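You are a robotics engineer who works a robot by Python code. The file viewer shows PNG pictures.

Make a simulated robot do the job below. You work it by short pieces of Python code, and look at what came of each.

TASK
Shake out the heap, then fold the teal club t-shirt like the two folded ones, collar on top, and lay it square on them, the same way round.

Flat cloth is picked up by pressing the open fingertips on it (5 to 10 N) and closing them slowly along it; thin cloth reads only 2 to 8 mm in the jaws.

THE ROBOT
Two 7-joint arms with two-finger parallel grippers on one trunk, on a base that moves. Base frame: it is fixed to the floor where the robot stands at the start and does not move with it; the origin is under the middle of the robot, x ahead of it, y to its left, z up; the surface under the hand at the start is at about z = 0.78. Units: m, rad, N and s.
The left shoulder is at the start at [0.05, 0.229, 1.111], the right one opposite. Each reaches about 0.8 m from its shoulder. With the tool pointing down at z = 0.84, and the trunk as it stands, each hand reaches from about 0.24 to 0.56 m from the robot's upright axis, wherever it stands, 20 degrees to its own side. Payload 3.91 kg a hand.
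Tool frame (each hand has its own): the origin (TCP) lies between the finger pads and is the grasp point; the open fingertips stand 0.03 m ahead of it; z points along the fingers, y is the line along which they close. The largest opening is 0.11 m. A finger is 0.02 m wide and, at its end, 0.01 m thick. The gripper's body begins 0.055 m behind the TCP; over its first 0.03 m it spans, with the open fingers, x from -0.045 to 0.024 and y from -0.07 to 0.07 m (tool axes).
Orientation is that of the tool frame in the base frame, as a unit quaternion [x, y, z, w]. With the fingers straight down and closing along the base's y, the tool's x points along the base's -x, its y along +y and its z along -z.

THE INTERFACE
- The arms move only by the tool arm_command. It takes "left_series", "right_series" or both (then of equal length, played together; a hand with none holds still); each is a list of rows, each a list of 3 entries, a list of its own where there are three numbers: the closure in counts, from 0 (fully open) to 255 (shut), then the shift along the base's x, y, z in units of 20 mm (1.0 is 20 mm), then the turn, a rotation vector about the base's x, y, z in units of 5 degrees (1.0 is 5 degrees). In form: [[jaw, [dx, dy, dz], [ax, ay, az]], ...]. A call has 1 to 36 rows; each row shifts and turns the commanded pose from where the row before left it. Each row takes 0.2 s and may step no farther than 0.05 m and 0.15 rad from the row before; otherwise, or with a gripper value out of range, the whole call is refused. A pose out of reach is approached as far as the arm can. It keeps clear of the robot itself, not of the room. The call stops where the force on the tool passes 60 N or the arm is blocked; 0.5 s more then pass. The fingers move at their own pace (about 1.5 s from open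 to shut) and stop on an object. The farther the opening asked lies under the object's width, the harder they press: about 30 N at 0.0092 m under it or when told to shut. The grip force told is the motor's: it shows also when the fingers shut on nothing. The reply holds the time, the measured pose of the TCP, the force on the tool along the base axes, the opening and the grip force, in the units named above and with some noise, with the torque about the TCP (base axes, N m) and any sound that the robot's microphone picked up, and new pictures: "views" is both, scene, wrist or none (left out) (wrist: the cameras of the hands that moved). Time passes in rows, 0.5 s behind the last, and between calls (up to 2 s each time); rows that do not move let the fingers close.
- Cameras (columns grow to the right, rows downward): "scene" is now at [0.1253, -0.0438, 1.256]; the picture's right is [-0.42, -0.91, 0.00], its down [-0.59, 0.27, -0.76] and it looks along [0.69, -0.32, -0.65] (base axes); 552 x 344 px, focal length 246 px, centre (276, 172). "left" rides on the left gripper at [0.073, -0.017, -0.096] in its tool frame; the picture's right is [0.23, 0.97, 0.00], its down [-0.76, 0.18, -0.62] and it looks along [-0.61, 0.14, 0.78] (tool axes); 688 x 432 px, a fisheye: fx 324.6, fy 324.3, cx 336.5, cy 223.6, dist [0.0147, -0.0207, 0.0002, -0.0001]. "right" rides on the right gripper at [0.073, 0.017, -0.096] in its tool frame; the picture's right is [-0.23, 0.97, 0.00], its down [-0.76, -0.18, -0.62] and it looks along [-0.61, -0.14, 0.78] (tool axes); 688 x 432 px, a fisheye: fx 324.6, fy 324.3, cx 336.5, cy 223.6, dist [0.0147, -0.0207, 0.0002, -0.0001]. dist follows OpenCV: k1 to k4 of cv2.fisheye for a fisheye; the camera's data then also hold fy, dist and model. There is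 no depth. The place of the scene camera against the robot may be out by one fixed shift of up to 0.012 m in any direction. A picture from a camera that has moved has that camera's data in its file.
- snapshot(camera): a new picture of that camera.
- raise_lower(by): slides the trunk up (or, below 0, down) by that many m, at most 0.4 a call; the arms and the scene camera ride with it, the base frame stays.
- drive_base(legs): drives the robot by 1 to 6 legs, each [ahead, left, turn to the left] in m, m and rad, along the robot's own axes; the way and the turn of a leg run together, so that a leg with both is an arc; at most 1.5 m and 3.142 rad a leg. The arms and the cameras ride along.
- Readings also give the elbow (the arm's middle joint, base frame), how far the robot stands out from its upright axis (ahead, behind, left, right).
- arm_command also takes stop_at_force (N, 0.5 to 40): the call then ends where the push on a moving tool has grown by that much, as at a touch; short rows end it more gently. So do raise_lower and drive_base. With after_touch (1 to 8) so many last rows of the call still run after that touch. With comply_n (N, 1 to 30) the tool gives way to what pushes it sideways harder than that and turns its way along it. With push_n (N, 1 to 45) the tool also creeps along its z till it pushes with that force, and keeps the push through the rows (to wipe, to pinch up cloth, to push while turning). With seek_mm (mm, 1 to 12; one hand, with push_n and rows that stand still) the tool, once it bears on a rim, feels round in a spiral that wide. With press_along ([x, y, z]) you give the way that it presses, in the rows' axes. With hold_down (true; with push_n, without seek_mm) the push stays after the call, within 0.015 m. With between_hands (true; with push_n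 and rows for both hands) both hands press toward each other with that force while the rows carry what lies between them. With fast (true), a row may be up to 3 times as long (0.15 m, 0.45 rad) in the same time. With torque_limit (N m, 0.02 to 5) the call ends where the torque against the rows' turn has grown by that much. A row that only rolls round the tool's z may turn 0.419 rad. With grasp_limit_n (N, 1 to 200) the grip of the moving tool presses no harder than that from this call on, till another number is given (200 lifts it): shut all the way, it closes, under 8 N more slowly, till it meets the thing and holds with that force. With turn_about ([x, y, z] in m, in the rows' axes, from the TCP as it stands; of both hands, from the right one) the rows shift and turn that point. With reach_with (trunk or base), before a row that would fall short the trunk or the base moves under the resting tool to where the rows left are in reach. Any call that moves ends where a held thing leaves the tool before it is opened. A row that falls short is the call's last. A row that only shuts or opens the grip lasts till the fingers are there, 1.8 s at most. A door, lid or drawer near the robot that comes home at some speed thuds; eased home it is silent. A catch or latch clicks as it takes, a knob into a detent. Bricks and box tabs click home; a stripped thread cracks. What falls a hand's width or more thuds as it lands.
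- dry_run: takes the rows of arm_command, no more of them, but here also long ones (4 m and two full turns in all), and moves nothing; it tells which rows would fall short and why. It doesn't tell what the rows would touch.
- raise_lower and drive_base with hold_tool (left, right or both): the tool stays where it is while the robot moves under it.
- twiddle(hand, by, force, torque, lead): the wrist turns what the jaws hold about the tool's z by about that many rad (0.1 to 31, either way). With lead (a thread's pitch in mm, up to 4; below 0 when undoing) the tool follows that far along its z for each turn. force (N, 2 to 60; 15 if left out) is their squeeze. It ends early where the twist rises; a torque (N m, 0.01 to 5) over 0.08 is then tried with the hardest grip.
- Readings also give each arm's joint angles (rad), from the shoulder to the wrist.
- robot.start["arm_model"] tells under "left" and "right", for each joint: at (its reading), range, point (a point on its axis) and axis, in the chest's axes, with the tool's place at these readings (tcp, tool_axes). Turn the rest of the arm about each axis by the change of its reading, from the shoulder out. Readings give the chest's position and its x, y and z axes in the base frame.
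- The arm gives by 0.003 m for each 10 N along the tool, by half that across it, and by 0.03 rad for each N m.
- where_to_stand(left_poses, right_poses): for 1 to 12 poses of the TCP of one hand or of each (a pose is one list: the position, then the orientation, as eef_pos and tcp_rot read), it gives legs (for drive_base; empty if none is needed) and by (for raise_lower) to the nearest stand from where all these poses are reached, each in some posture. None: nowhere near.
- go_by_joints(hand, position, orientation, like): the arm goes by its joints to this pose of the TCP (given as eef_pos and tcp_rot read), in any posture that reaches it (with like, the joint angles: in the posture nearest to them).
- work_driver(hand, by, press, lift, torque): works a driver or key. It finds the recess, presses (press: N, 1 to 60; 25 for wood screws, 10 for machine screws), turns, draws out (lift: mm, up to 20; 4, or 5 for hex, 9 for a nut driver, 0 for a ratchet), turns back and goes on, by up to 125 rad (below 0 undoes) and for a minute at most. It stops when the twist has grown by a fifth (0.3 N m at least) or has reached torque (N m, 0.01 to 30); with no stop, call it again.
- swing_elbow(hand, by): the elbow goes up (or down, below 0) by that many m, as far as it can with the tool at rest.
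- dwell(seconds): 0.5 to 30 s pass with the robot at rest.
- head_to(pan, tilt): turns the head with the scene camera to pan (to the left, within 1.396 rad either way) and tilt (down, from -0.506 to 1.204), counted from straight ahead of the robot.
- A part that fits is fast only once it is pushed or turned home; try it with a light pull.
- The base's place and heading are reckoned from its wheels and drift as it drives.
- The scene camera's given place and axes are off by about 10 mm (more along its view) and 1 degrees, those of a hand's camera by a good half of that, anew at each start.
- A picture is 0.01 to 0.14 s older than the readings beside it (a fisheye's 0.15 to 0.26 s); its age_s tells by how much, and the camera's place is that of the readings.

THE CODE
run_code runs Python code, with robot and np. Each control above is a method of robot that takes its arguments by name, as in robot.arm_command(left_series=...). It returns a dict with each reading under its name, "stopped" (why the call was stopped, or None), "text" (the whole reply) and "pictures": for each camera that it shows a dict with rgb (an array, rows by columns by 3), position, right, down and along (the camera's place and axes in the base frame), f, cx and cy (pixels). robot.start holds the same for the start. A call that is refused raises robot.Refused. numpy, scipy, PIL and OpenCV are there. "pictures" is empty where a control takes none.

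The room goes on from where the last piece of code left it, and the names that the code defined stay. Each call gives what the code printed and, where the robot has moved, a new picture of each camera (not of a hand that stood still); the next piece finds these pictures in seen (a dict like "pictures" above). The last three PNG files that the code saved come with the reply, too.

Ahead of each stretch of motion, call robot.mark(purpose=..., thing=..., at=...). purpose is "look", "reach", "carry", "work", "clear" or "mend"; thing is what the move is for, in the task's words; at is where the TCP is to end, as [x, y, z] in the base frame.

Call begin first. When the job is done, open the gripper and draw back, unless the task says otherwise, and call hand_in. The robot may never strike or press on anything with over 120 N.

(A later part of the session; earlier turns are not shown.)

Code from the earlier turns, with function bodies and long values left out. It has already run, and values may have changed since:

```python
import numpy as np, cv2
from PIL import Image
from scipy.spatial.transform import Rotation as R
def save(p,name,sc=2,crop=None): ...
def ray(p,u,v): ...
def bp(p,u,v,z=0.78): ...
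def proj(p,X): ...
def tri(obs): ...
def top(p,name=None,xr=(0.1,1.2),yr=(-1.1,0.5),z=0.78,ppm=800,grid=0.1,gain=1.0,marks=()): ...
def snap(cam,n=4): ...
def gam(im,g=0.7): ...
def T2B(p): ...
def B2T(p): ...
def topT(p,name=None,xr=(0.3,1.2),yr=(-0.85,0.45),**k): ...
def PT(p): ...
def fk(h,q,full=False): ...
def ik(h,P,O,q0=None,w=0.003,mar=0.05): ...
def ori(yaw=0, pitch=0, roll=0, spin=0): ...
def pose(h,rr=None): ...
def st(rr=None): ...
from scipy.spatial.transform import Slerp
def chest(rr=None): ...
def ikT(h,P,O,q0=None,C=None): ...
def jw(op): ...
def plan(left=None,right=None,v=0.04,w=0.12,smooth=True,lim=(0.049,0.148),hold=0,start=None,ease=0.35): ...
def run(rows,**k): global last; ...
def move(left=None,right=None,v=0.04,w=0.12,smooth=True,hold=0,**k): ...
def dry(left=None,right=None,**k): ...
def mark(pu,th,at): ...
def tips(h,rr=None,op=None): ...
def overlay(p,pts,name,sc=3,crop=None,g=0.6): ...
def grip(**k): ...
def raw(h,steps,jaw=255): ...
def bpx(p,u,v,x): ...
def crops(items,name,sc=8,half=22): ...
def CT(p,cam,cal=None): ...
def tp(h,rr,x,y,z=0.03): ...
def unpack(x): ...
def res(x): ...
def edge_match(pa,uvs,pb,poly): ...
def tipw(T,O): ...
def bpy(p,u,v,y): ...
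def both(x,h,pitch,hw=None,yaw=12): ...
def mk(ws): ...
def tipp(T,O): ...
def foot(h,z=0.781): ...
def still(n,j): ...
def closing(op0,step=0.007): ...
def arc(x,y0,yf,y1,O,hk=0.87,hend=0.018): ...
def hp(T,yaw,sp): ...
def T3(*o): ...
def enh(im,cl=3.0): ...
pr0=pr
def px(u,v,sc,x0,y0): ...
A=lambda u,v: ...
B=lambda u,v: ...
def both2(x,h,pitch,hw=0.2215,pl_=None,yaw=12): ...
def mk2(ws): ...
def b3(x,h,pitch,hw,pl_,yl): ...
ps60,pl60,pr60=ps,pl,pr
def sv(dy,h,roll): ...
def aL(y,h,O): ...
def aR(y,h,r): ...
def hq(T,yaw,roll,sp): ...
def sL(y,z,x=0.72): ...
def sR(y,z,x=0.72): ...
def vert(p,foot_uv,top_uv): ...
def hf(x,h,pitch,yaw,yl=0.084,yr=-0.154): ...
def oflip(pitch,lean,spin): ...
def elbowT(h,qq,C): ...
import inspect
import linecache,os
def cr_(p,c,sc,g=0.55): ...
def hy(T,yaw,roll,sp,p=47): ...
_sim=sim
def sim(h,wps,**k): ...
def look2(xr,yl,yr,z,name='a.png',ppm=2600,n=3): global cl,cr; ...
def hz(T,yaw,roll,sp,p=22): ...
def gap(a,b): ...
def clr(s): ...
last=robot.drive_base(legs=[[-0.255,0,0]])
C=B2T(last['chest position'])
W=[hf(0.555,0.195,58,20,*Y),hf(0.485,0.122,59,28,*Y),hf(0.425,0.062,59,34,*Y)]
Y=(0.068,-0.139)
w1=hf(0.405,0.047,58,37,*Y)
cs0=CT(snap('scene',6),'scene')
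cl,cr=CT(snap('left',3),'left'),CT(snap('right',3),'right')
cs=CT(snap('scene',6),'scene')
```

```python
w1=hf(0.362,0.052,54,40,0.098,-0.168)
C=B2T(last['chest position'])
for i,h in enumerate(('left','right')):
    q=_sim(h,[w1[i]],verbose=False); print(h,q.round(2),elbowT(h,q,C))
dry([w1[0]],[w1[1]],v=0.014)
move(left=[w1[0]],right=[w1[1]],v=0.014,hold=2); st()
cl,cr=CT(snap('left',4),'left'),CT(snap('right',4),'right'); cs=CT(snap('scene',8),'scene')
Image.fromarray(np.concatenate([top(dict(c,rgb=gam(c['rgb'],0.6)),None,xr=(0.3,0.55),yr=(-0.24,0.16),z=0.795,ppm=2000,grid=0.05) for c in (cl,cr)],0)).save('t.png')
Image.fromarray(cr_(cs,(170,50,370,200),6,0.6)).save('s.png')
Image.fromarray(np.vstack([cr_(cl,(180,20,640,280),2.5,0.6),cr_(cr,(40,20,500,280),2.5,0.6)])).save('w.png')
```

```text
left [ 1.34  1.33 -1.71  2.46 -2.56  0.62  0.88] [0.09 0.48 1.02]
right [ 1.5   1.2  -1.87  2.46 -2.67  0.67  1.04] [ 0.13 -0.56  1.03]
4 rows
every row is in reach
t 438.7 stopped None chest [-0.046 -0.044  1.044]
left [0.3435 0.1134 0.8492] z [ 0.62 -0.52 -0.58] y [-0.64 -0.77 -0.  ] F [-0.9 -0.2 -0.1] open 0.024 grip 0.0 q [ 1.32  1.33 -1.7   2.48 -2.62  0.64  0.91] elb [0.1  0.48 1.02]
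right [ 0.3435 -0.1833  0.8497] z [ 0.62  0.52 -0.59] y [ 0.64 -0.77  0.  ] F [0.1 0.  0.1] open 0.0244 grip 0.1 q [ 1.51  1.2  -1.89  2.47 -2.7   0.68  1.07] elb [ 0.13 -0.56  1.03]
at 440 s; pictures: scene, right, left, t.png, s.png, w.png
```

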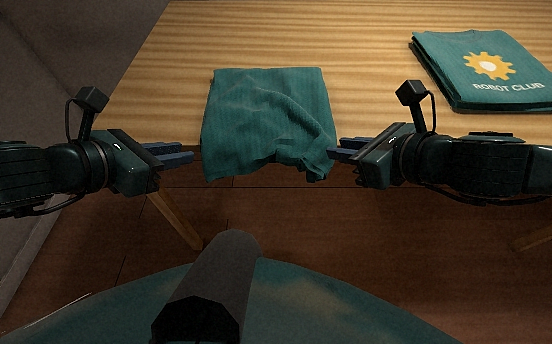

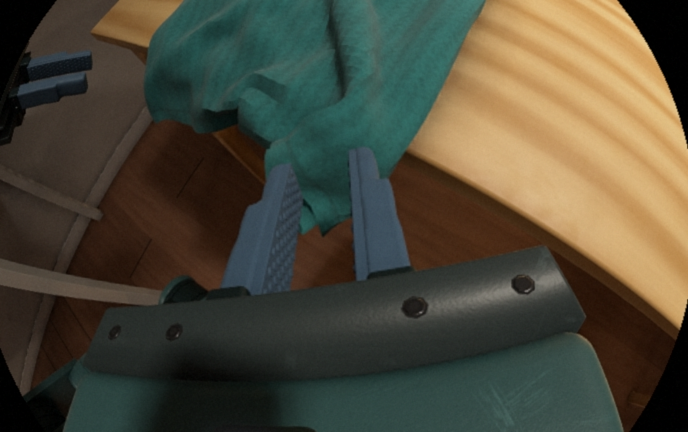

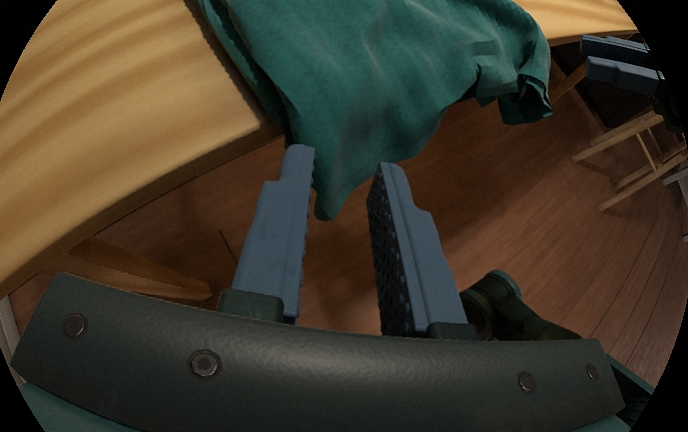

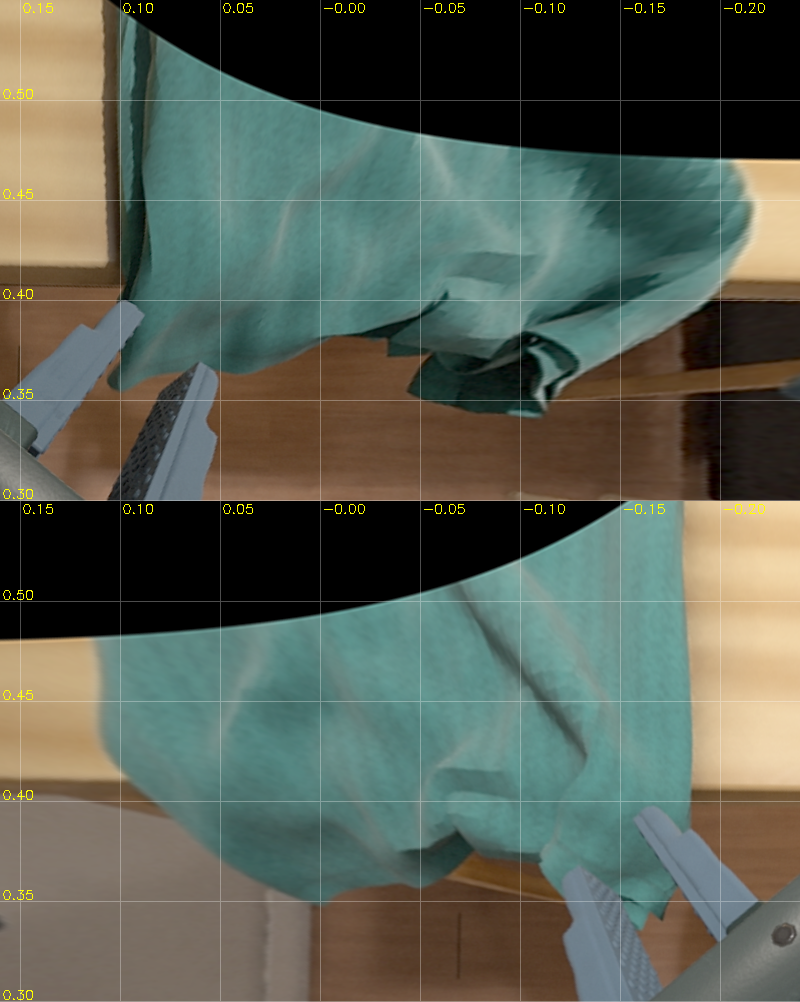

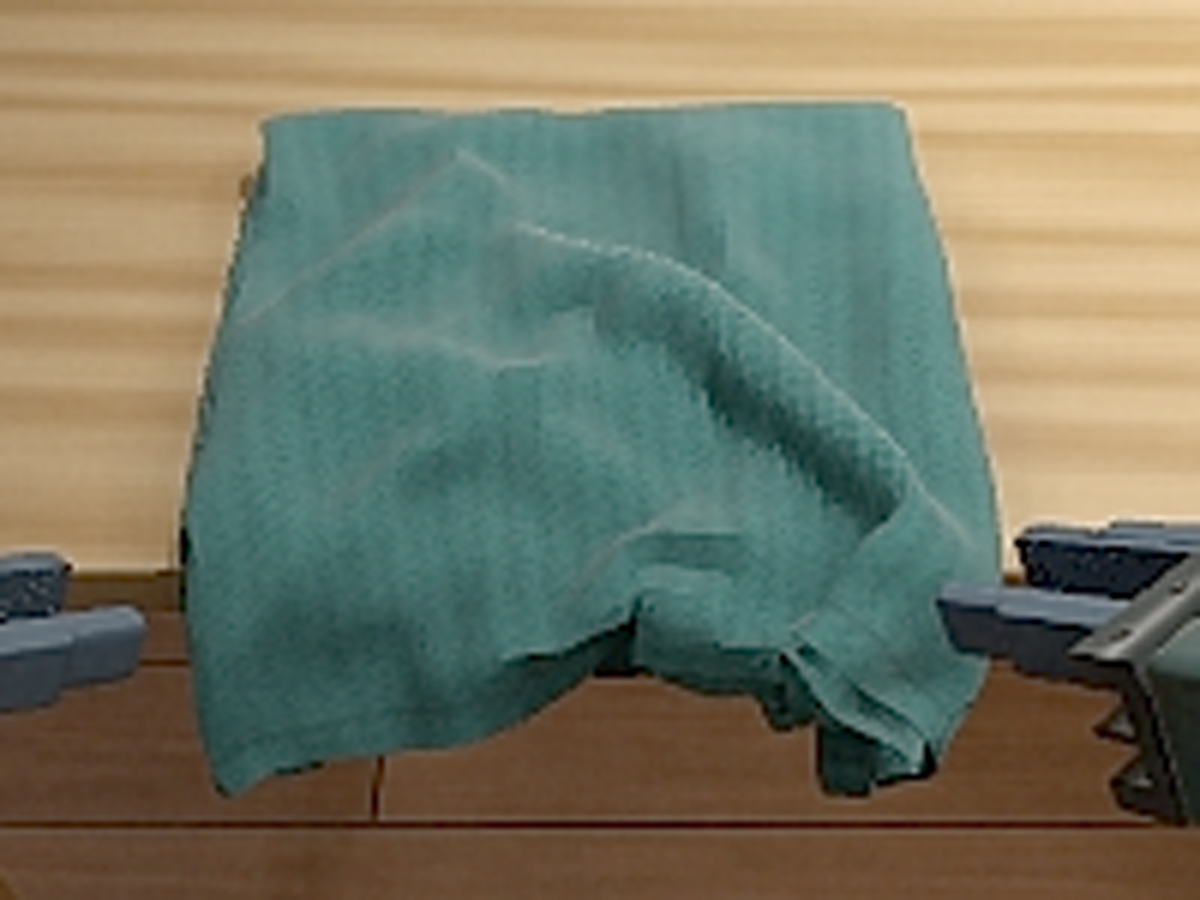

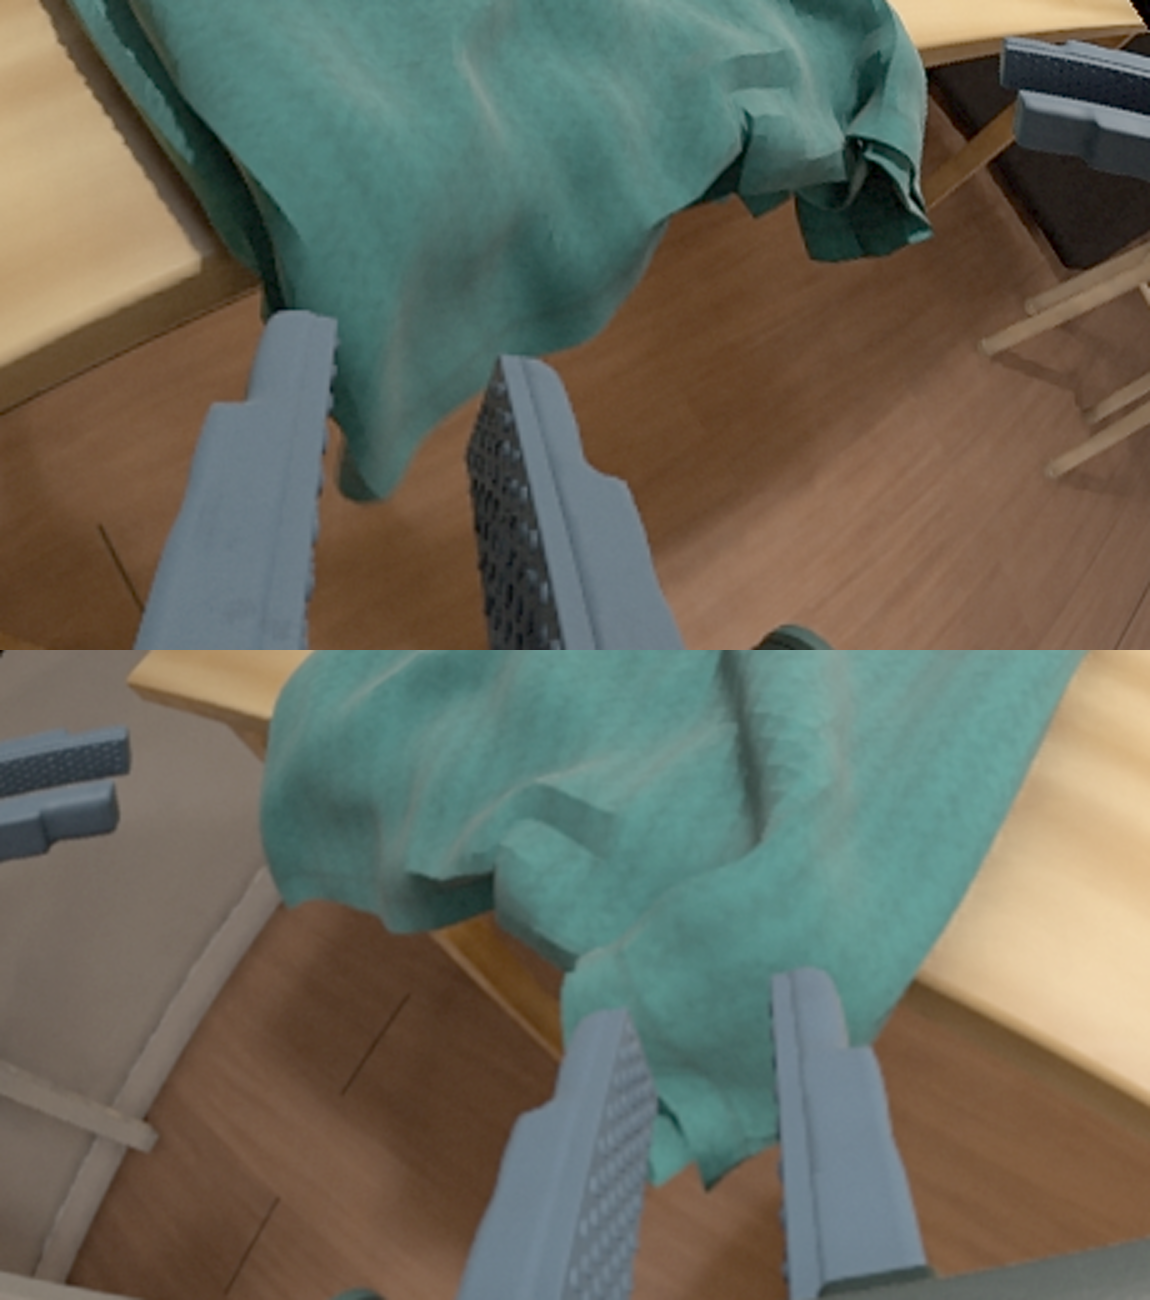

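```python
print('hemL',T3((cl,*px(365,497,2.5,180,20)),(cs,*px(228,795,6,170,50)),(cr,*px(287,905-650,2.5,40,20))))
print('hemL2',T3((cl,*px(365,497,2.5,180,20)),(cs,*px(228,795,6,170,50))))
print('hemR',T3((cl,*px(930,235,2.5,180,20)),(cr,*px(710,1190-650,2.5,40,20)),(cs,*px(930,778,6,170,50))))
print('hemR low',T3((cl,*px(812,258,2.5,180,20)),(cs,*px(822,790,6,170,50))))
print('ruffle',T3((cl,*px(845,140,2.5,180,20)),(cr,*px(567,970-650,2.5,40,20)),(cs,*px(790,650,6,170,50))))
print('neckR?',T3((cl,*px(755,215,2.5,180,20)),(cs,*px(780,730,6,170,50))))
# table edge
for nm,c,pts in(('cl',cl,[px(0,370,2.5,180,20),px(195,272,2.5,180,20),px(960,42,2.5,180,20)]),('cr',cr,[px(925,975-650,2.5,40,20),px(1149,1105-650,2.5,40,20)])):
    print(nm,[bp(c,np.array(u),np.array(v),0.779).round(4) for u,v in pts])
print(cl['position'],cr['position'])
a=top(dict(cl,rgb=gam(cl['rgb'],0.6)),None,xr=(0.36,0.48),yr=(0.05,0.35),z=0.779,ppm=2500,grid=0.02)
b=top(dict(cr,rgb=gam(cr['rgb'],0.6)),None,xr=(0.36,0.48),yr=(-0.42,-0.12),z=0.779,ppm=2500,grid=0.02)
Image.fromarray(np.hstack([a,b])).save('a.png')
```

```text
hemL (array([0.3602, 0.0853, 0.7308]), array([0.0063, 0.0022, 0.0047]))
hemL2 (array([0.3654, 0.0851, 0.7233]), array([0.0029, 0.0029]))
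hemR (array([ 0.3426, -0.1604,  0.7614]), array([0.0023, 0.0011, 0.003 ]))
hemR low (array([ 0.3619, -0.1288,  0.7252]), array([0.0025, 0.0025]))
ruffle (array([ 0.3765, -0.1086,  0.7892]), array([0.0085, 0.0064, 0.0051]))
neckR? (array([ 0.3888, -0.1154,  0.7248]), array([0.0023, 0.0023]))
cl [array([0.4257, 0.1558, 0.779 ]), array([0.4258, 0.105 , 0.779 ]), array([ 0.4173, -0.2973,  0.779 ])]
cr [array([ 0.4154, -0.1841,  0.779 ]), array([ 0.4125, -0.2478,  0.779 ])]
[0.33318397 0.14503569 0.9465469 ] [ 0.32903924 -0.22330737  0.96178278]
at 440 s; pictures: a.png
```

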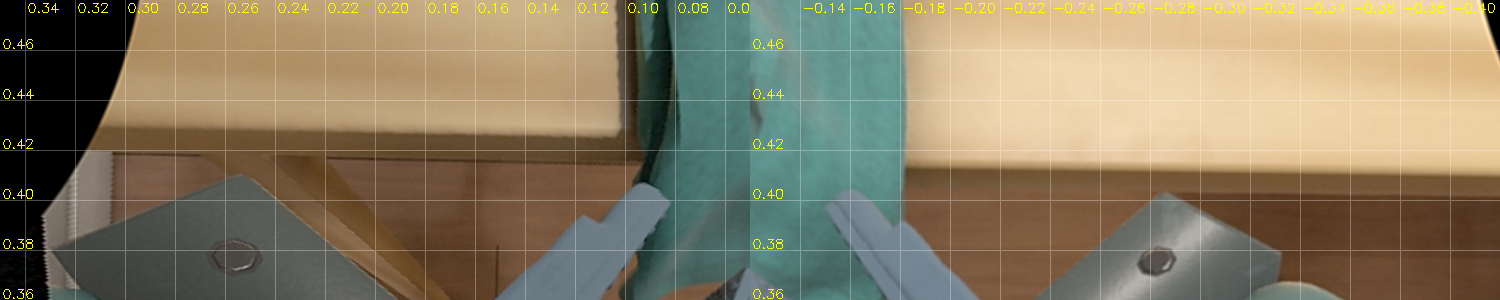

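```python
m=robot.start['arm_model']['left']; print(np.round(m['range'],2)); print(np.round(m['point'],3)); print(np.round(m['tcp'],3))
C=B2T(last['chest position'])
for p,lean in((70,40),(80,40),(90,40),(80,50),(90,50),(100,50),(90,60),(110,60)):
  for sp in (90,-90):
    h='left'; Og=oflip(p,-lean,sp)
    ws=[(tipp([0.33,0.125,0.77],Og),Og),(tipp([0.42,0.07,0.755],Og),Og),(tipp([0.41,0.07,0.785],Og),Og)]
    q=last[h+'_joint angles']; p0=pose(h); out=[]
    for w in ws:
        q=_sim(h,[w],q=q,start=p0,verbose=False,n=12); p0=w
        q,e,a=ikT(h,w[0],w[1],q,None)
        out.append((q.round(2).tolist(),elbowT(h,q,C).tolist(),round(float(e),3),round(float(a),2)))
    print(p,lean,sp,'x',Og[:,0].round(2),out[0],out[1][1:],out[2][0])
```

```text
[[-1.15  2.97]
 [-0.4   2.57]
 [-2.57  2.57]
 [ 0.03  2.51]
 [-2.86  2.86]
 [-2.01  2.01]
 [-3.    3.  ]]
[[ 0.05   0.165  0.   ]
 [ 0.05   0.229  0.   ]
 [ 0.132  0.234  0.044]
 [ 0.324  0.225  0.147]
 [ 0.364  0.137  0.163]
 [ 0.413 -0.061  0.175]
 [ 0.412 -0.06   0.12 ]]
[ 0.412 -0.06  -0.015]
70 40 90 x [-0.6  -0.77  0.22] ([-0.53, 1.07, -0.2, 2.31, -2.81, 0.06, -0.95], [-0.06, 0.46, 0.9], 0.0, 0.0) ([0.04, 0.42, 0.84], 0.0, 0.0) [0.06, 0.92, -0.59, 2.18, -2.72, 0.31, -0.98]
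70 40 -90 x [ 0.6   0.77 -0.22] ([-0.54, 1.06, -0.19, 2.31, -2.68, 0.07, 2.05], [-0.06, 0.45, 0.9], 0.0, 0.0) ([0.03, 0.41, 0.83], 0.0, 0.0) [0.03, 0.89, -0.54, 2.18, -2.62, 0.33, 2.03]
80 40 90 x [-0.63 -0.77  0.11] ([-0.56, 0.97, -0.2, 2.24, -2.81, -0.1, -1.17], [-0.08, 0.44, 0.88], 0.0, 0.0) ([0.02, 0.4, 0.82], 0.0, 0.0) [-0.05, 0.83, -0.51, 2.13, -2.78, 0.15, -1.15]
80 40 -90 x [ 0.63  0.77 -0.11] ([-0.56, 0.98, -0.22, 2.24, -2.63, -0.1, 1.8], [-0.07, 0.44, 0.89], 0.0, 0.0) ([0.01, 0.4, 0.82], 0.0, 0.0) [-0.07, 0.81, -0.48, 2.13, -2.63, 0.16, 1.82]
90 40 90 x [-0.64 -0.77 -0.  ] ([-0.55, 0.9, -0.25, 2.15, -2.81, -0.28, -1.34], [-0.08, 0.43, 0.87], 0.0, 0.0) ([0.01, 0.39, 0.81], 0.0, 0.0) [-0.11, 0.77, -0.49, 2.05, -2.8, -0.04, -1.32]
90 40 -90 x [ 0.64  0.77 -0.  ] ([-0.52, 0.96, -0.3, 2.15, -2.6, -0.3, 1.62], [-0.07, 0.44, 0.88], 0.0, 0.0) ([0.01, 0.39, 0.81], 0.0, 0.0) [-0.1, 0.77, -0.5, 2.05, -2.63, -0.05, 1.65]
80 50 90 x [-0.75 -0.64  0.13] ([-0.38, 1.18, -0.4, 2.14, -2.81, -0.3, -1.02], [-0.03, 0.47, 0.92], 0.0, 0.0) ([0.06, 0.44, 0.87], 0.0, 0.0) [0.23, 1.04, -0.83, 2.03, -2.78, -0.1, -0.95]
80 50 -90 x [ 0.75  0.64 -0.13] ([-0.19, 1.29, -0.65, 2.14, -2.42, -0.37, 1.78], [0.0, 0.48, 0.95], 0.0, 0.0) ([0.07, 0.44, 0.88], 0.0, 0.0) [0.27, 1.06, -0.88, 2.03, -2.56, -0.11, 1.98]
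90 50 90 x [-0.77 -0.64 -0.  ] ([-0.37, 1.11, -0.42, 2.07, -2.81, -0.44, -1.21], [-0.03, 0.46, 0.9], 0.0, 0.0) ([0.05, 0.42, 0.85], 0.0, 0.0) [0.14, 0.97, -0.76, 1.96, -2.78, -0.23, -1.16]
90 50 -90 x [ 0.77  0.64 -0.  ] ([-0.18, 1.23, -0.69, 2.07, -2.47, -0.51, 1.65], [-0.0, 0.47, 0.93], 0.0, 0.0) ([0.06, 0.43, 0.86], 0.0, 0.0) [0.2, 1.0, -0.84, 1.96, -2.59, -0.25, 1.81]
100 50 90 x [-0.75 -0.64 -0.13] ([-0.33, 1.06, -0.48, 1.98, -2.81, -0.58, -1.37], [-0.03, 0.45, 0.89], 0.0, 0.0) ([0.05, 0.41, 0.84], 0.0, 0.0) [0.12, 0.92, -0.76, 1.88, -2.77, -0.39, -1.34]
100 50 -90 x [0.75 0.64 0.13] ([-0.13, 1.18, -0.76, 1.98, -2.52, -0.65, 1.53], [0.0, 0.47, 0.91], 0.0, 0.0) ([0.06, 0.42, 0.85], 0.0, 0.0) [0.19, 0.96, -0.86, 1.88, -2.61, -0.41, 1.67]
90 60 90 x [-0.87 -0.5  -0.  ] ([-0.0, 1.26, -0.81, 1.97, -2.81, -0.61, -1.11], [0.02, 0.48, 0.93], 0.0, 0.0) ([0.1, 0.44, 0.89], 0.0, 0.0) [0.51, 1.08, -1.15, 1.85, -2.78, -0.44, -1.02]
90 60 -90 x [ 0.87  0.5  -0.  ] ([1.29, 1.26, -2.31, 1.97, -2.21, -0.84, 1.56], [0.1, 0.48, 1.0], 0.0, 0.0) ([0.18, 0.43, 0.98], 0.0, 0.0) [1.32, 1.04, -2.18, 1.85, -2.02, -0.73, 1.57]
110 60 90 x [-0.81 -0.5  -0.3 ] ([0.04, 1.16, -0.87, 1.83, -2.81, -0.83, -1.45], [0.02, 0.46, 0.91], 0.0, 0.0) ([0.1, 0.42, 0.86], 0.0, 0.0) [0.44, 0.98, -1.1, 1.72, -2.78, -0.67, -1.38]
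110 60 -90 x [0.81 0.5  0.3 ] ([0.83, 1.23, -1.84, 1.83, -2.38, -0.98, 1.37], [0.09, 0.47, 0.96], 0.0, 0.0) ([0.16, 0.43, 0.92], 0.0, 0.0) [0.93, 1.02, -1.76, 1.72, -2.3, -0.83, 1.43]
at 440 s; pictures: none, as the robot has not moved
```

```python
cand=[]
for k,v in list(globals().items()):
    if isinstance(v,dict) and 'rgb' in v and 'along' in v and 'position' in v:
        cand.append((k,v))
print(len(cand))
for k,v in cand:
    al=np.array(v['along']); 
    if v['rgb'].shape[1]==552 and abs(al[1])>0.3: print(k,np.round(v['position'],2),al.round(2))
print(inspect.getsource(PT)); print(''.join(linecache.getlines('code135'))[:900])
```

```text
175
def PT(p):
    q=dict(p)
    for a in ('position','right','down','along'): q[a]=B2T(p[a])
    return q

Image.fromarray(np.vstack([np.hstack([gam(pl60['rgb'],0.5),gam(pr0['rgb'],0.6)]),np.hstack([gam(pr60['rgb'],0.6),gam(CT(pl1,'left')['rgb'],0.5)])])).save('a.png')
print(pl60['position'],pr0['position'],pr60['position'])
at 440 s; pictures: none, as the robot has not moved
```

```python
Image.fromarray(np.vstack([np.hstack([gam(pl60['rgb'],0.5),gam(pr60['rgb'],0.6)]),np.hstack([gam(pr0['rgb'],0.6),gam(cr['rgb'],0.5)])])).save('a.png')
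for p in (pl60,pr60,pr0): print(p['position'].round(2),p['along'].round(2))
# which stored pictures see the point above the side table?
for k,v in cand:
    try:
        X=np.array([-0.2,0.55,0.85]); d=X-v['position']; d/=np.linalg.norm(d)
        u=proj(v,X)
        if d@v['along']>0.45 and 0<u[0]<v['rgb'].shape[1] and 0<u[1]<v['rgb'].shape[0]: print(k,u.round(0),np.round(v['position'],2))
    except Exception as e: pass
```

```text
[0.57 0.26 1.02] [-0.61 -0.14 -0.78]
[ 0.58 -0.36  1.04] [-0.61  0.14 -0.78]
[ 0.51 -0.33  1.24] [-0.31 -0.04 -0.95]
l2 [645. 364.] [ 0.54 -0.16  1.02]
pr7 [ 89. 276.] [ 0.45 -0.58  1.37]
r7T [118. 255.] [ 0.58 -0.44  1.37]
pr9 [ 51. 425.] [ 0.42 -0.42  1.52]
a7 [116. 253.] [ 0.59 -0.44  1.37]
a9 [ 69. 393.] [ 0.52 -0.3   1.52]
l2c [648. 366.] [ 0.54 -0.15  1.  ]
l26 [606. 424.] [0.5  0.22 1.1 ]
l28 [ 40. 411.] [ 0.6  -0.03  0.91]
pl39 [601. 411.] [ 0.55 -0.29  0.97]
l39 [562. 432.] [ 0.61 -0.12  0.95]
pl40 [623. 408.] [ 0.59 -0.23  0.95]
l40 [585. 431.] [ 0.63 -0.05  0.93]
pl41 [636. 405.] [ 0.6  -0.2   0.93]
pl60 [138. 410.] [0.57 0.26 1.02]
pr60 [118. 418.] [ 0.58 -0.36  1.04]
at 440 s; pictures: a.png
```

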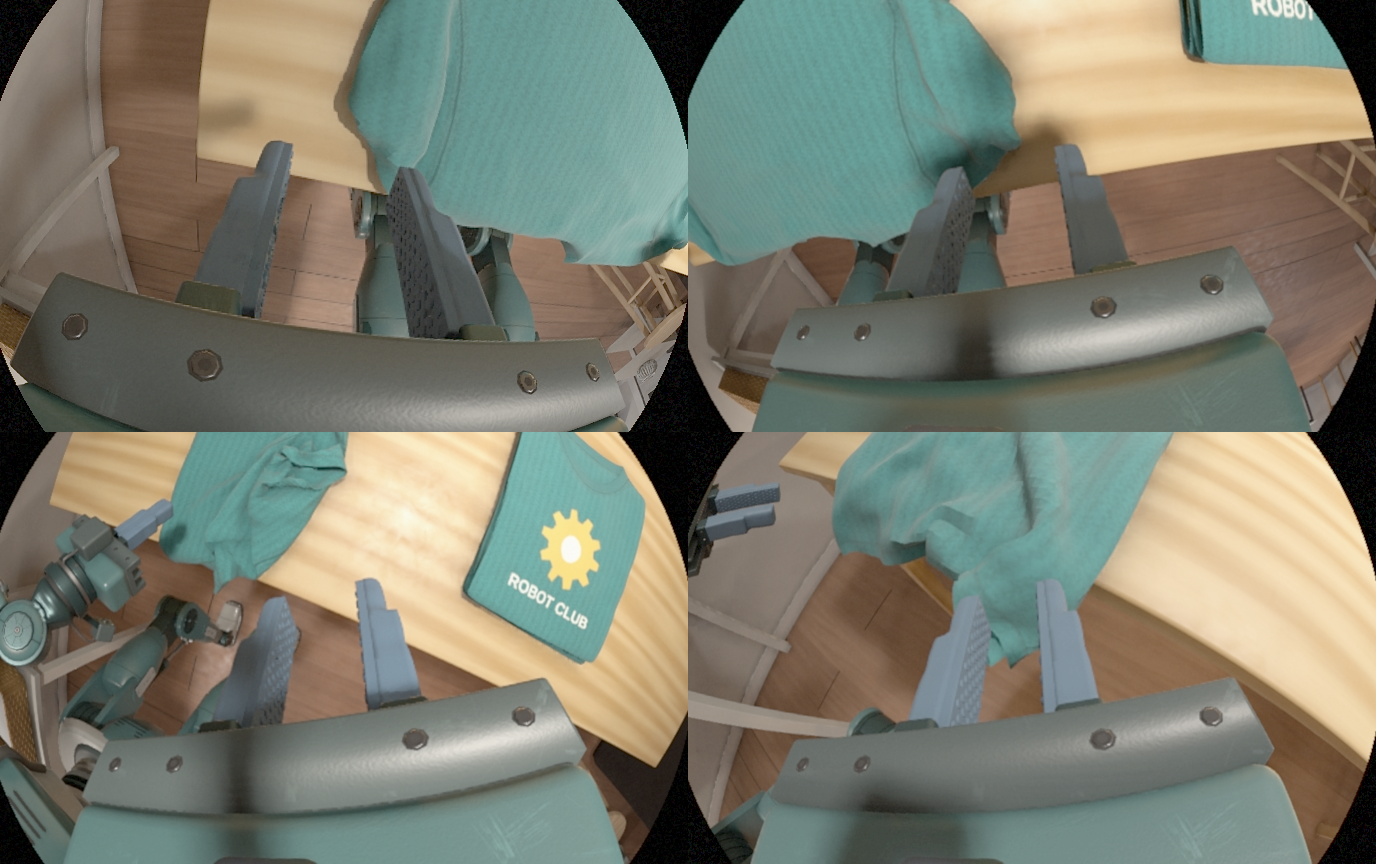

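```python
mark('look','side table with basket (elbow room)',pose('left')[0])
last=robot.head_to(pan=1.39,tilt=0.55)
sh=CT(snap('scene',6),'scene'); save(gam(sh['rgb'],0.55),'s.png',2.5); print(sh['position'],sh['along'])
```

```text
[0.02048232 0.06082354 1.20894337] [ 0.1566353   0.83654404 -0.52503276]
at 442 s; pictures: scene, s.png
```

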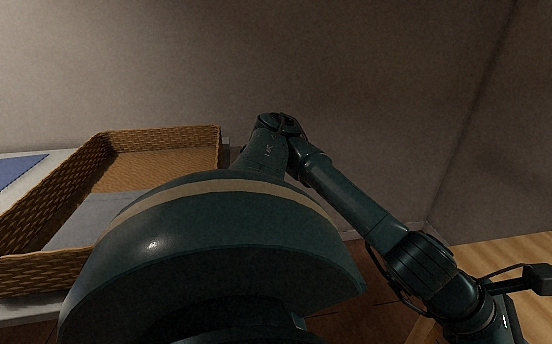

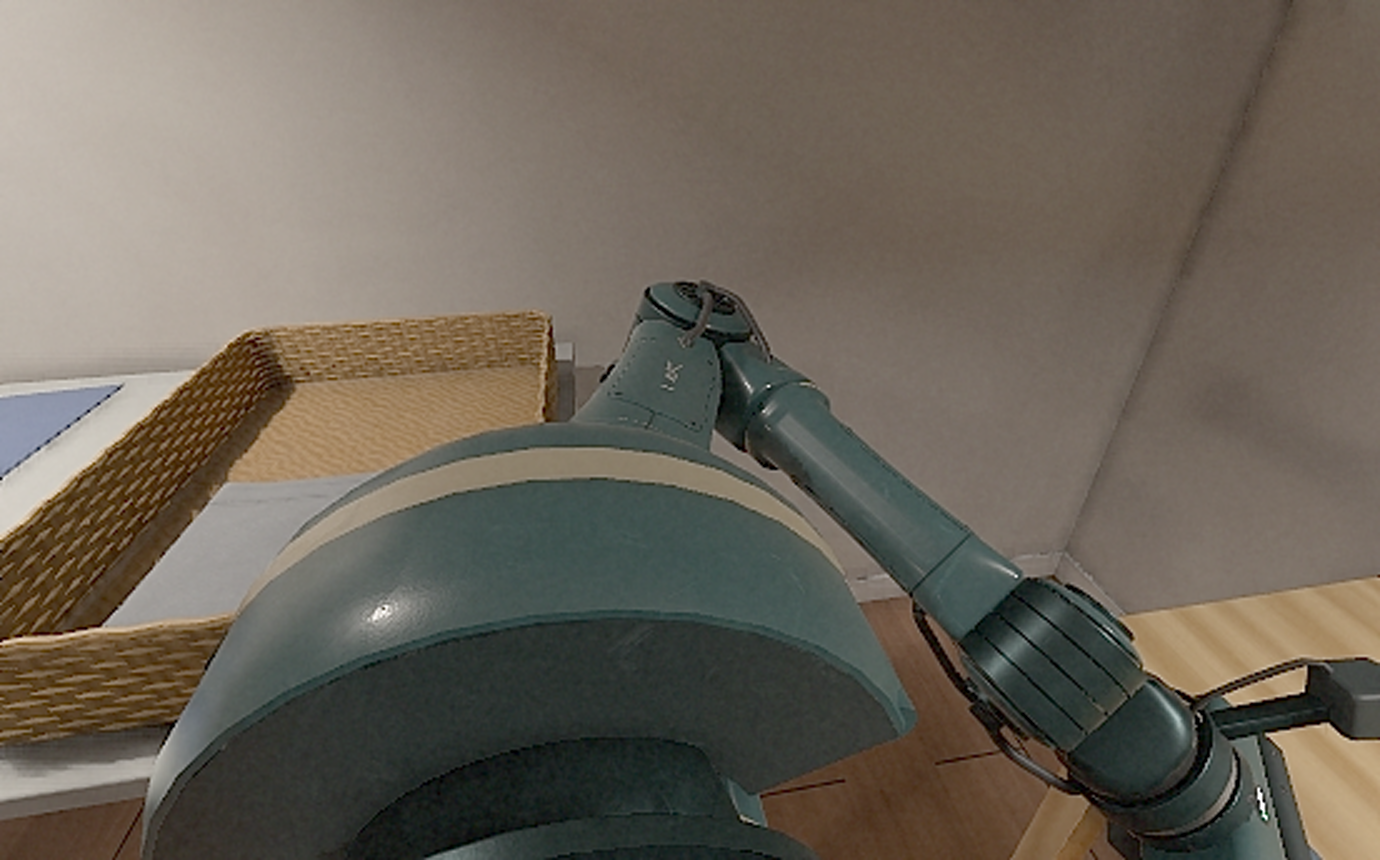

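```python
f=lambda u,v,z: bp(sh,np.array((u+.5)/2.5-.5),np.array((v+.5)/2.5-.5),z).round(3)
print('table far corner',f(574,343,0.74),'near edge',f(0,800,0.74),f(140,778,0.74))
print('basket bottom near',f(0,743,0.74),f(170,722,0.74),'far-left inner bottom',f(295,383,0.745))
for z in (0.80,0.83,0.86,0.89):
    print(z,'rim far-right',f(548,313,z),'far-left',f(248,332,z),'near',f(0,643,z),f(230,617,z), 'right side',f(553,420,z))
```

```text
table far corner [0.003 1.165 0.74 ] near edge [-0.442  0.399  0.74 ] [-0.348  0.397  0.74 ]
basket bottom near [-0.475  0.451  0.74 ] [-0.349  0.444  0.74 ] far-left inner bottom [-0.459  1.083  0.745]
0.8 rim far-right [-0.038  1.174  0.8  ] far-left [-0.552  1.192  0.8  ] near [-0.477  0.501  0.8  ] [-0.302  0.494  0.8  ] right side [-0.029  0.775  0.8  ]
0.83 rim far-right [-0.033  1.092  0.83 ] far-left [-0.51   1.109  0.83 ] near [-0.441  0.469  0.83 ] [-0.278  0.462  0.83 ] right side [-0.026  0.723  0.83 ]
0.86 rim far-right [-0.029  1.01   0.86 ] far-left [-0.468  1.026  0.86 ] near [-0.404  0.437  0.86 ] [-0.255  0.43   0.86 ] right side [-0.022  0.671  0.86 ]
0.89 rim far-right [-0.025  0.929  0.89 ] far-left [-0.426  0.943  0.89 ] near [-0.368  0.404  0.89 ] [-0.231  0.399  0.89 ] right side [-0.018  0.618  0.89 ]
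at 442 s; pictures: none, as the robot has not moved
```

```python
def og(p,lean,h): s=1 if h=='left' else -1; return oflip(p,-s*lean,s*90)
def simpath(h,ws,C,q=None,p0=None,n=10,show=True):
    q=np.array(last[h+'_joint angles']) if q is None else q; p0=p0 or pose(h); out=[]
    for w in ws:
        sl=Slerp([0,1],R.from_matrix([p0[1],w[1]])); me=0; mj=0
        for t in np.linspace(0,1,n+1)[1:]:
            q1,e,a=ikT(h,p0[0]+(w[0]-p0[0])*t,sl(t).as_matrix(),q,C); mj=max(mj,np.abs(q1-q).max()); q=q1; me=max(me,e+0.1*a)
        p0=w[:2]
        if show: print('   ',h,np.round(w[0],2),q.round(2),elbowT(h,q,C),'err %.3f jump %.2f'%(me,mj))
    return q
for C in ((-0.046,-0.044,1.044),(0.02,-0.044,1.044),(-0.046,-0.044,1.14),(0.03,-0.044,1.16)):
  for p,lean in((78,42),):
    print(C,p,lean); h='left'; O=og(p,lean,h); d=np.array(C)-B2T(last['chest position'])
    ws=[(tipp([0.35,0.13,0.765],O),O),(tipp([0.43,0.065,0.76],O),O),(tipp([0.415,0.065,0.785],O),O)]
    for x,z,pp in((0.46,0.88,60),(0.54,1.0,35),(0.58,1.12,20)):
        O=og(pp,lean,h); ws.append((tipp([x,0.065,z],O),O))
    q=simpath(h,[pose(h)],C,p0=(pose(h)[0]+d,pose(h)[1]))
    simpath(h,ws,C,q=q)
```

```text
(-0.046, -0.044, 1.044) 78 42
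    left [0.34 0.11 0.85] [ 1.31  1.31 -1.67  2.46 -2.58  0.64  0.88] [0.1  0.48 1.02] err 0.003 jump 0.03
    left [0.33 0.15 0.77] [-0.38  1.06 -0.34  2.17 -2.81 -0.11 -1.04] [-0.04  0.45  0.89] err 0.004 jump 0.59
    left [0.41 0.09 0.76] [ 0.13  0.85 -0.71  1.99 -2.8   0.07 -1.05] [0.05 0.41 0.83] err 0.000 jump 0.06
    left [0.39 0.09 0.79] [ 0.08  0.89 -0.64  2.1  -2.8   0.14 -1.03] [0.04 0.42 0.84] err 0.000 jump 0.01
    left [0.44 0.09 0.89] [ 0.67  1.   -0.8   2.15 -2.18  0.59 -0.98] [0.13 0.44 0.91] err 0.000 jump 0.07
    left [0.53 0.09 1.02] [ 1.26  0.7  -0.81  1.61 -1.61  1.23 -1.04] [0.24 0.37 0.98] err 0.000 jump 0.09
    left [0.57 0.09 1.14] [ 1.7   0.38 -0.84  0.88 -1.48  1.62 -1.12] [0.29 0.29 1.1 ] err 0.000 jump 0.11
(0.02, -0.044, 1.044) 78 42
    left [0.34 0.11 0.85] [ 0.97  1.44 -1.43  2.46 -2.33  0.42  0.53] [0.12 0.49 1.01] err 0.055 jump 0.07
    left [0.33 0.15 0.77] [-0.77  1.02 -0.12  2.29 -2.81 -0.18 -1.18] [-0.03  0.45  0.91] err 0.055 jump 0.91
    left [0.41 0.09 0.76] [-0.19  0.85 -0.52  2.17 -2.81  0.09 -1.18] [0.05 0.41 0.83] err 0.000 jump 0.07
    left [0.39 0.09 0.79] [-0.26  0.87 -0.44  2.27 -2.81  0.15 -1.17] [0.03 0.42 0.84] err 0.000 jump 0.01
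    left [0.44 0.09 0.89] [ 0.3   0.99 -0.48  2.38 -2.28  0.71 -0.97] [0.14 0.44 0.88] err 0.000 jump 0.06
    left [0.53 0.09 1.02] [ 1.06  0.72 -0.57  1.9  -1.71  1.36 -0.89] [0.29 0.38 0.94] err 0.000 jump 0.09
    left [0.57 0.09 1.14] [ 1.54  0.47 -0.63  1.3  -1.55  1.71 -0.86] [0.35 0.32 1.05] err 0.000 jump 0.08
(-0.046, -0.044, 1.14) 78 42
    left [0.34 0.11 0.85] [ 0.43  1.17 -1.06  2.3  -2.81  0.58  0.71] [0.07 0.46 1.02] err 0.000 jump 0.16
    left [0.33 0.15 0.77] [-0.23  0.93 -0.6   1.85 -2.81 -0.32 -1.17] [-0.02  0.43  0.95] err 0.000 jump 0.32
    left [0.41 0.09 0.76] [ 0.13  0.74 -0.81  1.68 -2.81 -0.17 -1.15] [0.05 0.38 0.9 ] err 0.000 jump 0.04
    left [0.39 0.09 0.79] [ 0.06  0.77 -0.74  1.81 -2.8  -0.1  -1.17] [0.03 0.39 0.91] err 0.000 jump 0.01
    left [0.44 0.09 0.89] [ 0.55  0.97 -0.96  2.   -2.34  0.35 -1.  ] [0.11 0.43 0.99] err 0.000 jump 0.07
    left [0.53 0.09 1.02] [ 1.13  0.78 -0.96  1.65 -1.61  0.99 -1.12] [0.22 0.39 1.05] err 0.000 jump 0.11
    left [0.57 0.09 1.14] [ 1.51  0.52 -0.95  1.12 -1.42  1.43 -1.11] [0.28 0.32 1.14] err 0.000 jump 0.07
(0.03, -0.044, 1.16) 78 42
    left [0.34 0.11 0.85] [-0.4   0.96 -0.4   2.44 -2.81  0.63  0.3 ] [0.03 0.43 0.98] err 0.008 jump 0.37
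    left [0.33 0.15 0.77] [-0.51  0.91 -0.5   1.9  -2.81 -0.43 -1.32] [-0.    0.42  0.98] err 0.000 jump 0.26
    left [0.41 0.09 0.76] [-0.15  0.74 -0.7   1.79 -2.81 -0.23 -1.31] [0.06 0.38 0.92] err 0.000 jump 0.04
    left [0.39 0.09 0.79] [-0.24  0.76 -0.63  1.91 -2.8  -0.17 -1.33] [0.04 0.39 0.93] err 0.000 jump 0.01
    left [0.44 0.09 0.89] [ 0.07  0.94 -0.61  2.2  -2.47  0.41 -1.09] [0.11 0.43 0.97] err 0.000 jump 0.06
    left [0.53 0.09 1.02] [ 0.78  0.81 -0.64  1.98 -1.81  1.11 -0.99] [0.25 0.4  1.01] err 0.000 jump 0.08
    left [0.57 0.09 1.14] [ 1.24  0.61 -0.66  1.57 -1.57  1.52 -0.88] [0.33 0.35 1.09] err 0.000 jump 0.05
at 442 s; pictures: none, as the robot has not moved
```

```python
def og(p,lean,h,sp=-90): s=1 if h=='left' else -1; return oflip(p,-s*lean,s*sp)
C=B2T(last['chest position'])
for sp in (-90,90):
 for h,yc,s in (('left',0.065,1),('right',-0.135,-1)):
    print(sp,h); lean=34; O=og(85,lean,h,sp)
    q0=np.array(last[h+'_joint angles']); qf=q0.copy(); qf[4]+=np.pi; qf[5]*=-1; qf[6]=(-0.7 if sp==-90 else 2.4)
    P=tipp([0.35,yc+s*0.06,0.765],O); q,e,a=ikT(h,P,O,qf,None); print('  pre',q.round(2),e,elbowT(h,q,C))
    ws=[(tipp([0.43,yc,0.76],O),O),(tipp([0.415,yc,0.785],O),O)]
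    for x,z,pp in((0.46,0.88,60),(0.54,1.0,35),(0.58,1.12,20)):
        O2=og(pp,lean,h,sp); ws.append((tipp([x,yc,z],O2),O2))
    q=simpath(h,ws,C,q=q,p0=(P,O))
    C2=(0.24,-0.607,1.044); y2=-0.607+s*0.10; O2=og(20,lean,h,sp); p0=(tipp([0.58+0.286,y2,1.12],O2),O2); ws=[]
    for x,z,pp in((0.66,1.08,20),(0.72,0.98,10),(0.79,0.89,0),(0.84,0.83,-10)):
        O2=og(pp,lean,h,sp); ws.append((tipp([x,y2,z],O2),O2))
    simpath(h,ws,C2,q=q,p0=p0)
```

```text
-90 left
  pre [ 0.97  1.24 -2.05  2.19 -1.43 -0.88  0.83] 0.00014156573504654673 [0.09 0.47 0.97]
    left [0.41 0.08 0.76] [ 1.05  0.95 -1.95  2.   -1.16 -0.82  0.74] [0.17 0.43 0.94] err 0.000 jump 0.04
    left [0.39 0.08 0.79] [ 1.08  1.01 -1.95  2.12 -1.1  -0.82  0.65] [0.16 0.44 0.95] err 0.000 jump 0.01
    left [0.44 0.08 0.89] [ 1.83  1.02 -2.14  2.22  0.13 -0.49  0.28] [0.18 0.44 1.08] err 0.000 jump 0.13
    left [0.53 0.08 1.02] [ 2.16  0.75 -2.06  1.65  2.1  -0.66 -1.05] [0.21 0.38 1.17] err 0.000 jump 0.56
    left [0.57 0.08 1.14] [ 2.15  0.41 -1.89  0.87  2.43 -1.31 -1.23] [0.25 0.29 1.2 ] err 0.000 jump 0.11
    left [ 0.65 -0.49  1.1 ] [ 2.49  0.91 -1.97  1.97  2.28 -1.02 -0.71] [ 0.42 -0.15  1.2 ] err 0.000 jump 0.16
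    left [ 0.72 -0.49  1.  ] [ 2.21  0.8  -2.04  1.78  2.31 -0.96 -0.87] [ 0.48 -0.17  1.17] err 0.000 jump 0.03
    left [ 0.79 -0.49  0.91] [ 1.9   0.6  -2.02  1.35  2.43 -1.06 -1.1 ] [ 0.54 -0.22  1.12] err 0.000 jump 0.05
    left [ 0.84 -0.49  0.85] [ 1.66  0.33 -1.98  0.75  2.54 -1.35 -1.29] [ 0.59 -0.3   1.06] err 0.000 jump 0.09
-90 right
  pre [ 1.1   1.13 -2.18  2.19 -1.34 -0.94  0.78] 0.0001245005971938855 [ 0.13 -0.55  0.97]
    right [ 0.41 -0.15  0.76] [ 1.14  0.87 -2.06  2.   -1.09 -0.91  0.72] [ 0.19 -0.5   0.95] err 0.000 jump 0.03
    right [ 0.39 -0.15  0.79] [ 1.18  0.92 -2.07  2.11 -1.04 -0.91  0.65] [ 0.19 -0.51  0.96] err 0.000 jump 0.01
    right [ 0.44 -0.15  0.89] [ 1.87  0.94 -2.19  2.22  0.07 -0.54  0.39] [ 0.2  -0.51  1.09] err 0.000 jump 0.12
    right [ 0.53 -0.15  1.02] [ 2.17  0.7  -2.09  1.65  2.1  -0.63 -1.01] [ 0.21 -0.46  1.18] err 0.001 jump 0.66
    right [ 0.57 -0.15  1.14] [ 2.15  0.38 -1.89  0.87  2.44 -1.29 -1.21] [ 0.25 -0.37  1.2 ] err 0.000 jump 0.11
    right [ 0.65 -0.72  1.1 ] [ 2.5   0.9  -1.98  1.97  2.29 -1.02 -0.71] [ 0.42 -1.07  1.2 ] err 0.000 jump 0.17
    right [ 0.72 -0.72  1.  ] [ 2.21  0.8  -2.05  1.78  2.32 -0.95 -0.88] [ 0.48 -1.05  1.17] err 0.000 jump 0.03
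    right [ 0.79 -0.72  0.91] [ 1.9   0.6  -2.03  1.35  2.43 -1.06 -1.1 ] [ 0.54 -1.    1.12] err 0.000 jump 0.05
    right [ 0.84 -0.72  0.85] [ 1.66  0.33 -1.99  0.75  2.55 -1.34 -1.29] [ 0.59 -0.92  1.06] err 0.000 jump 0.09
90 left
  pre [-0.52  0.77 -0.21  2.19  0.21  0.07  1.93] 0.00012711723062134775 [-0.09  0.4   0.84]
    left [0.41 0.08 0.76] [-0.09  0.61 -0.48  2.    0.2  -0.1   1.91] [-0.    0.36  0.79] err 0.000 jump 0.07
    left [0.39 0.08 0.79] [-0.13  0.63 -0.44  2.11  0.2  -0.18  1.92] [-0.01  0.36  0.79] err 0.000 jump 0.01
    left [0.44 0.08 0.89] [ 0.43  0.73 -0.48  2.22  0.74 -0.95  2.12] [0.12 0.39 0.84] err 0.000 jump 0.08
    left [0.53 0.08 1.02] [ 1.14  0.5  -0.54  1.65  1.2  -1.53  2.16] [0.26 0.32 0.94] err 0.000 jump 0.08
    left [0.57 0.08 1.14] [ 1.66  0.25 -0.58  0.87  1.29 -1.79  2.05] [0.3  0.25 1.09] err 0.000 jump 0.11
    left [ 0.65 -0.49  1.1 ] [ 1.31  0.49 -0.4   1.97  1.56 -1.96  2.76] [ 0.56 -0.24  0.99] err 0.000 jump 0.16
    left [ 0.72 -0.49  1.  ] [ 1.11  0.49 -0.49  1.78  1.45 -1.85  2.55] [ 0.55 -0.24  0.94] err 0.000 jump 0.03
    left [ 0.79 -0.49  0.91] [ 1.09  0.4  -0.59  1.35  1.38 -1.78  2.29] [ 0.55 -0.27  0.92] err 0.000 jump 0.05
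    left [ 0.84 -0.49  0.85] [ 1.23  0.22 -0.67  0.75  1.35 -1.76  2.01] [ 0.58 -0.32  0.96] err 0.000 jump 0.09
90 right
  pre [-0.44  0.74 -0.3   2.19  0.09  0.01  2.01] 0.0001300976639155326 [-0.08 -0.48  0.82]
    right [ 0.41 -0.15  0.76] [-0.07  0.57 -0.51  2.    0.08 -0.14  1.99] [ 0.   -0.43  0.78] err 0.000 jump 0.04
    right [ 0.39 -0.15  0.79] [-0.11  0.59 -0.48  2.11  0.08 -0.21  1.99] [-0.01 -0.44  0.78] err 0.000 jump 0.01
    right [ 0.44 -0.15  0.89] [ 0.47  0.69 -0.54  2.22  0.67 -0.98  2.17] [ 0.13 -0.46  0.83] err 0.000 jump 0.09
    right [ 0.53 -0.15  1.02] [ 1.15  0.46 -0.55  1.65  1.16 -1.53  2.19] [ 0.27 -0.4   0.94] err 0.000 jump 0.08
    right [ 0.57 -0.15  1.14] [ 1.66  0.22 -0.58  0.87  1.27 -1.78  2.07] [ 0.31 -0.33  1.09] err 0.000 jump 0.11
    right [ 0.65 -0.72  1.1 ] [ 1.31  0.49 -0.4   1.97  1.56 -1.96  2.76] [ 0.56 -0.97  0.99] err 0.000 jump 0.17
    right [ 0.72 -0.72  1.  ] [ 1.11  0.49 -0.49  1.78  1.45 -1.85  2.55] [ 0.55 -0.97  0.94] err 0.000 jump 0.03
    right [ 0.79 -0.72  0.91] [ 1.09  0.4  -0.59  1.35  1.38 -1.78  2.29] [ 0.56 -0.95  0.92] err 0.000 jump 0.05
    right [ 0.84 -0.72  0.85] [ 1.23  0.22 -0.67  0.75  1.35 -1.75  2.01] [ 0.58 -0.89  0.96] err 0.000 jump 0.09
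at 442 s; pictures: none, as the robot has not moved
```

```python
from scipy.optimize import least_squares
def ik3(h,P,O,q0,q3,C=None):
    c,Rc=chest()
    if C is not None: c=np.array(C);Rc=np.eye(3)
    Pl=Rc.T@(np.array(P)-c); Ol=Rc.T@O
    def f(q):
        p,o=fk(h,q); return np.r_[p-Pl,0.2*R.from_matrix(o@Ol.T).as_rotvec(),0.1*(q[2]-q3)]
    s=least_squares(f,q0); return s.x,np.linalg.norm(f(s.x))
def fkT(h,q):
    c,Rc=chest(); P,O=fk(h,q); return c+Rc@P,Rc@O
def hull(h,P,O,op=0.024):
    yc=-0.017 if h=='left' else 0.017
    pts=[(x,y,0.03) for x in(-.01,.01) for y in(-op/2-.01,op/2+.01)]+[(x,y,z) for x in(-.045,.024) for y in(-.07,.07) for z in(-.055,-.09)]+[(x,yc+y,z) for x in(.06,.1) for y in(-.02,.02) for z in(-.09,-.135)]
    return np.array([P+O@np.array(p) for p in pts])
PRE={}
for h,yc,s in (('left',0.062,1),('right',-0.143,-1)):
    O=og(88,20,h); P=tipp([0.315,yc+s*0.055,0.77],O); q0=np.array(last[h+'_joint angles'])
    for q3 in (-1.7,-1.9,-2.1):
        q,e=ik3(h,P,O,np.array([0.97,1.24,-2.05,2.19,-1.43,-0.88,0.83]),q3); print(h,q3,q.round(2),round(e,4),elbowT(h,q,C))
        if q3==-2.1: PRE[h]=(P,O,q)
    q=PRE[h][2]
    for t in np.linspace(0,1,7):
        qq=q0+(q-q0)*t; Pp,Oo=fkT(h,qq); H=hull(h,Pp,Oo)
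        print('   %.2f'%t,'tip',(Pp+0.03*Oo[:,2]).round(3),'maxX',H[:,0].max().round(3),'innerY',(H[:,1].min() if s>0 else H[:,1].max()).round(3),'minZ',H[:,2].min().round(3),'elb',elbowT(h,qq,C))
print([l for l in last['text'].split('\n') if 'stand' in l or 'ahead' in l][:3])
```

```text
left -1.7 [ 0.48  1.15 -1.7   2.3  -1.33 -1.15  0.45] 0.0 [0.07 0.46 0.91]
left -1.9 [ 0.66  1.13 -1.9   2.3  -1.31 -1.23  0.47] 0.0 [0.09 0.46 0.92]
left -2.1 [ 0.83  1.09 -2.1   2.3  -1.28 -1.32  0.49] 0.0 [0.11 0.45 0.93]
   0.00 tip [0.362 0.098 0.831] maxX 0.38 innerY 0.077 minZ 0.823 elb [0.09 0.48 1.02]
   0.17 tip [0.302 0.038 0.813] maxX 0.342 innerY 0.022 minZ 0.796 elb [0.1  0.48 1.01]
   0.33 tip [0.263 0.001 0.827] maxX 0.329 innerY -0.008 minZ 0.774 elb [0.11 0.47 0.99]
   0.50 tip [ 0.259 -0.009  0.848] maxX 0.321 innerY -0.016 minZ 0.769 elb [0.11 0.47 0.98]
   0.67 tip [0.281 0.009 0.851] maxX 0.31 innerY 0.003 minZ 0.759 elb [0.11 0.46 0.96]
   0.83 tip [0.308 0.053 0.823] maxX 0.317 innerY 0.045 minZ 0.738 elb [0.12 0.46 0.95]
   1.00 tip [0.315 0.117 0.77 ] maxX 0.319 innerY 0.104 minZ 0.703 elb [0.11 0.45 0.93]
right -1.7 [ 0.5   1.1  -1.7   2.29 -1.31 -1.13  0.42] 0.0 [ 0.08 -0.54  0.91]
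right -1.9 [ 0.68  1.09 -1.9   2.29 -1.28 -1.21  0.44] 0.0 [ 0.1  -0.54  0.91]
right -2.1 [ 0.85  1.05 -2.1   2.29 -1.25 -1.3   0.47] 0.0 [ 0.13 -0.53  0.92]
   0.00 tip [ 0.362 -0.167  0.832] maxX 0.38 innerY -0.146 minZ 0.824 elb [ 0.13 -0.55  1.03]
   0.17 tip [ 0.293 -0.112  0.806] maxX 0.339 innerY -0.096 minZ 0.79 elb [ 0.14 -0.55  1.01]
   0.33 tip [ 0.248 -0.075  0.819] maxX 0.324 innerY -0.066 minZ 0.77 elb [ 0.14 -0.55  1.  ]
   0.50 tip [ 0.243 -0.064  0.845] maxX 0.316 innerY -0.058 minZ 0.768 elb [ 0.14 -0.54  0.98]
   0.67 tip [ 0.269 -0.082  0.852] maxX 0.308 innerY -0.077 minZ 0.761 elb [ 0.14 -0.54  0.96]
   0.83 tip [ 0.303 -0.128  0.826] maxX 0.312 innerY -0.12 minZ 0.741 elb [ 0.13 -0.54  0.94]
   1.00 tip [ 0.315 -0.198  0.77 ] maxX 0.319 innerY -0.185 minZ 0.703 elb [ 0.13 -0.53  0.92]
['stands out: [0.43, 0.3, 0.58, 0.57]']
at 442 s; pictures: none, as the robot has not moved
```

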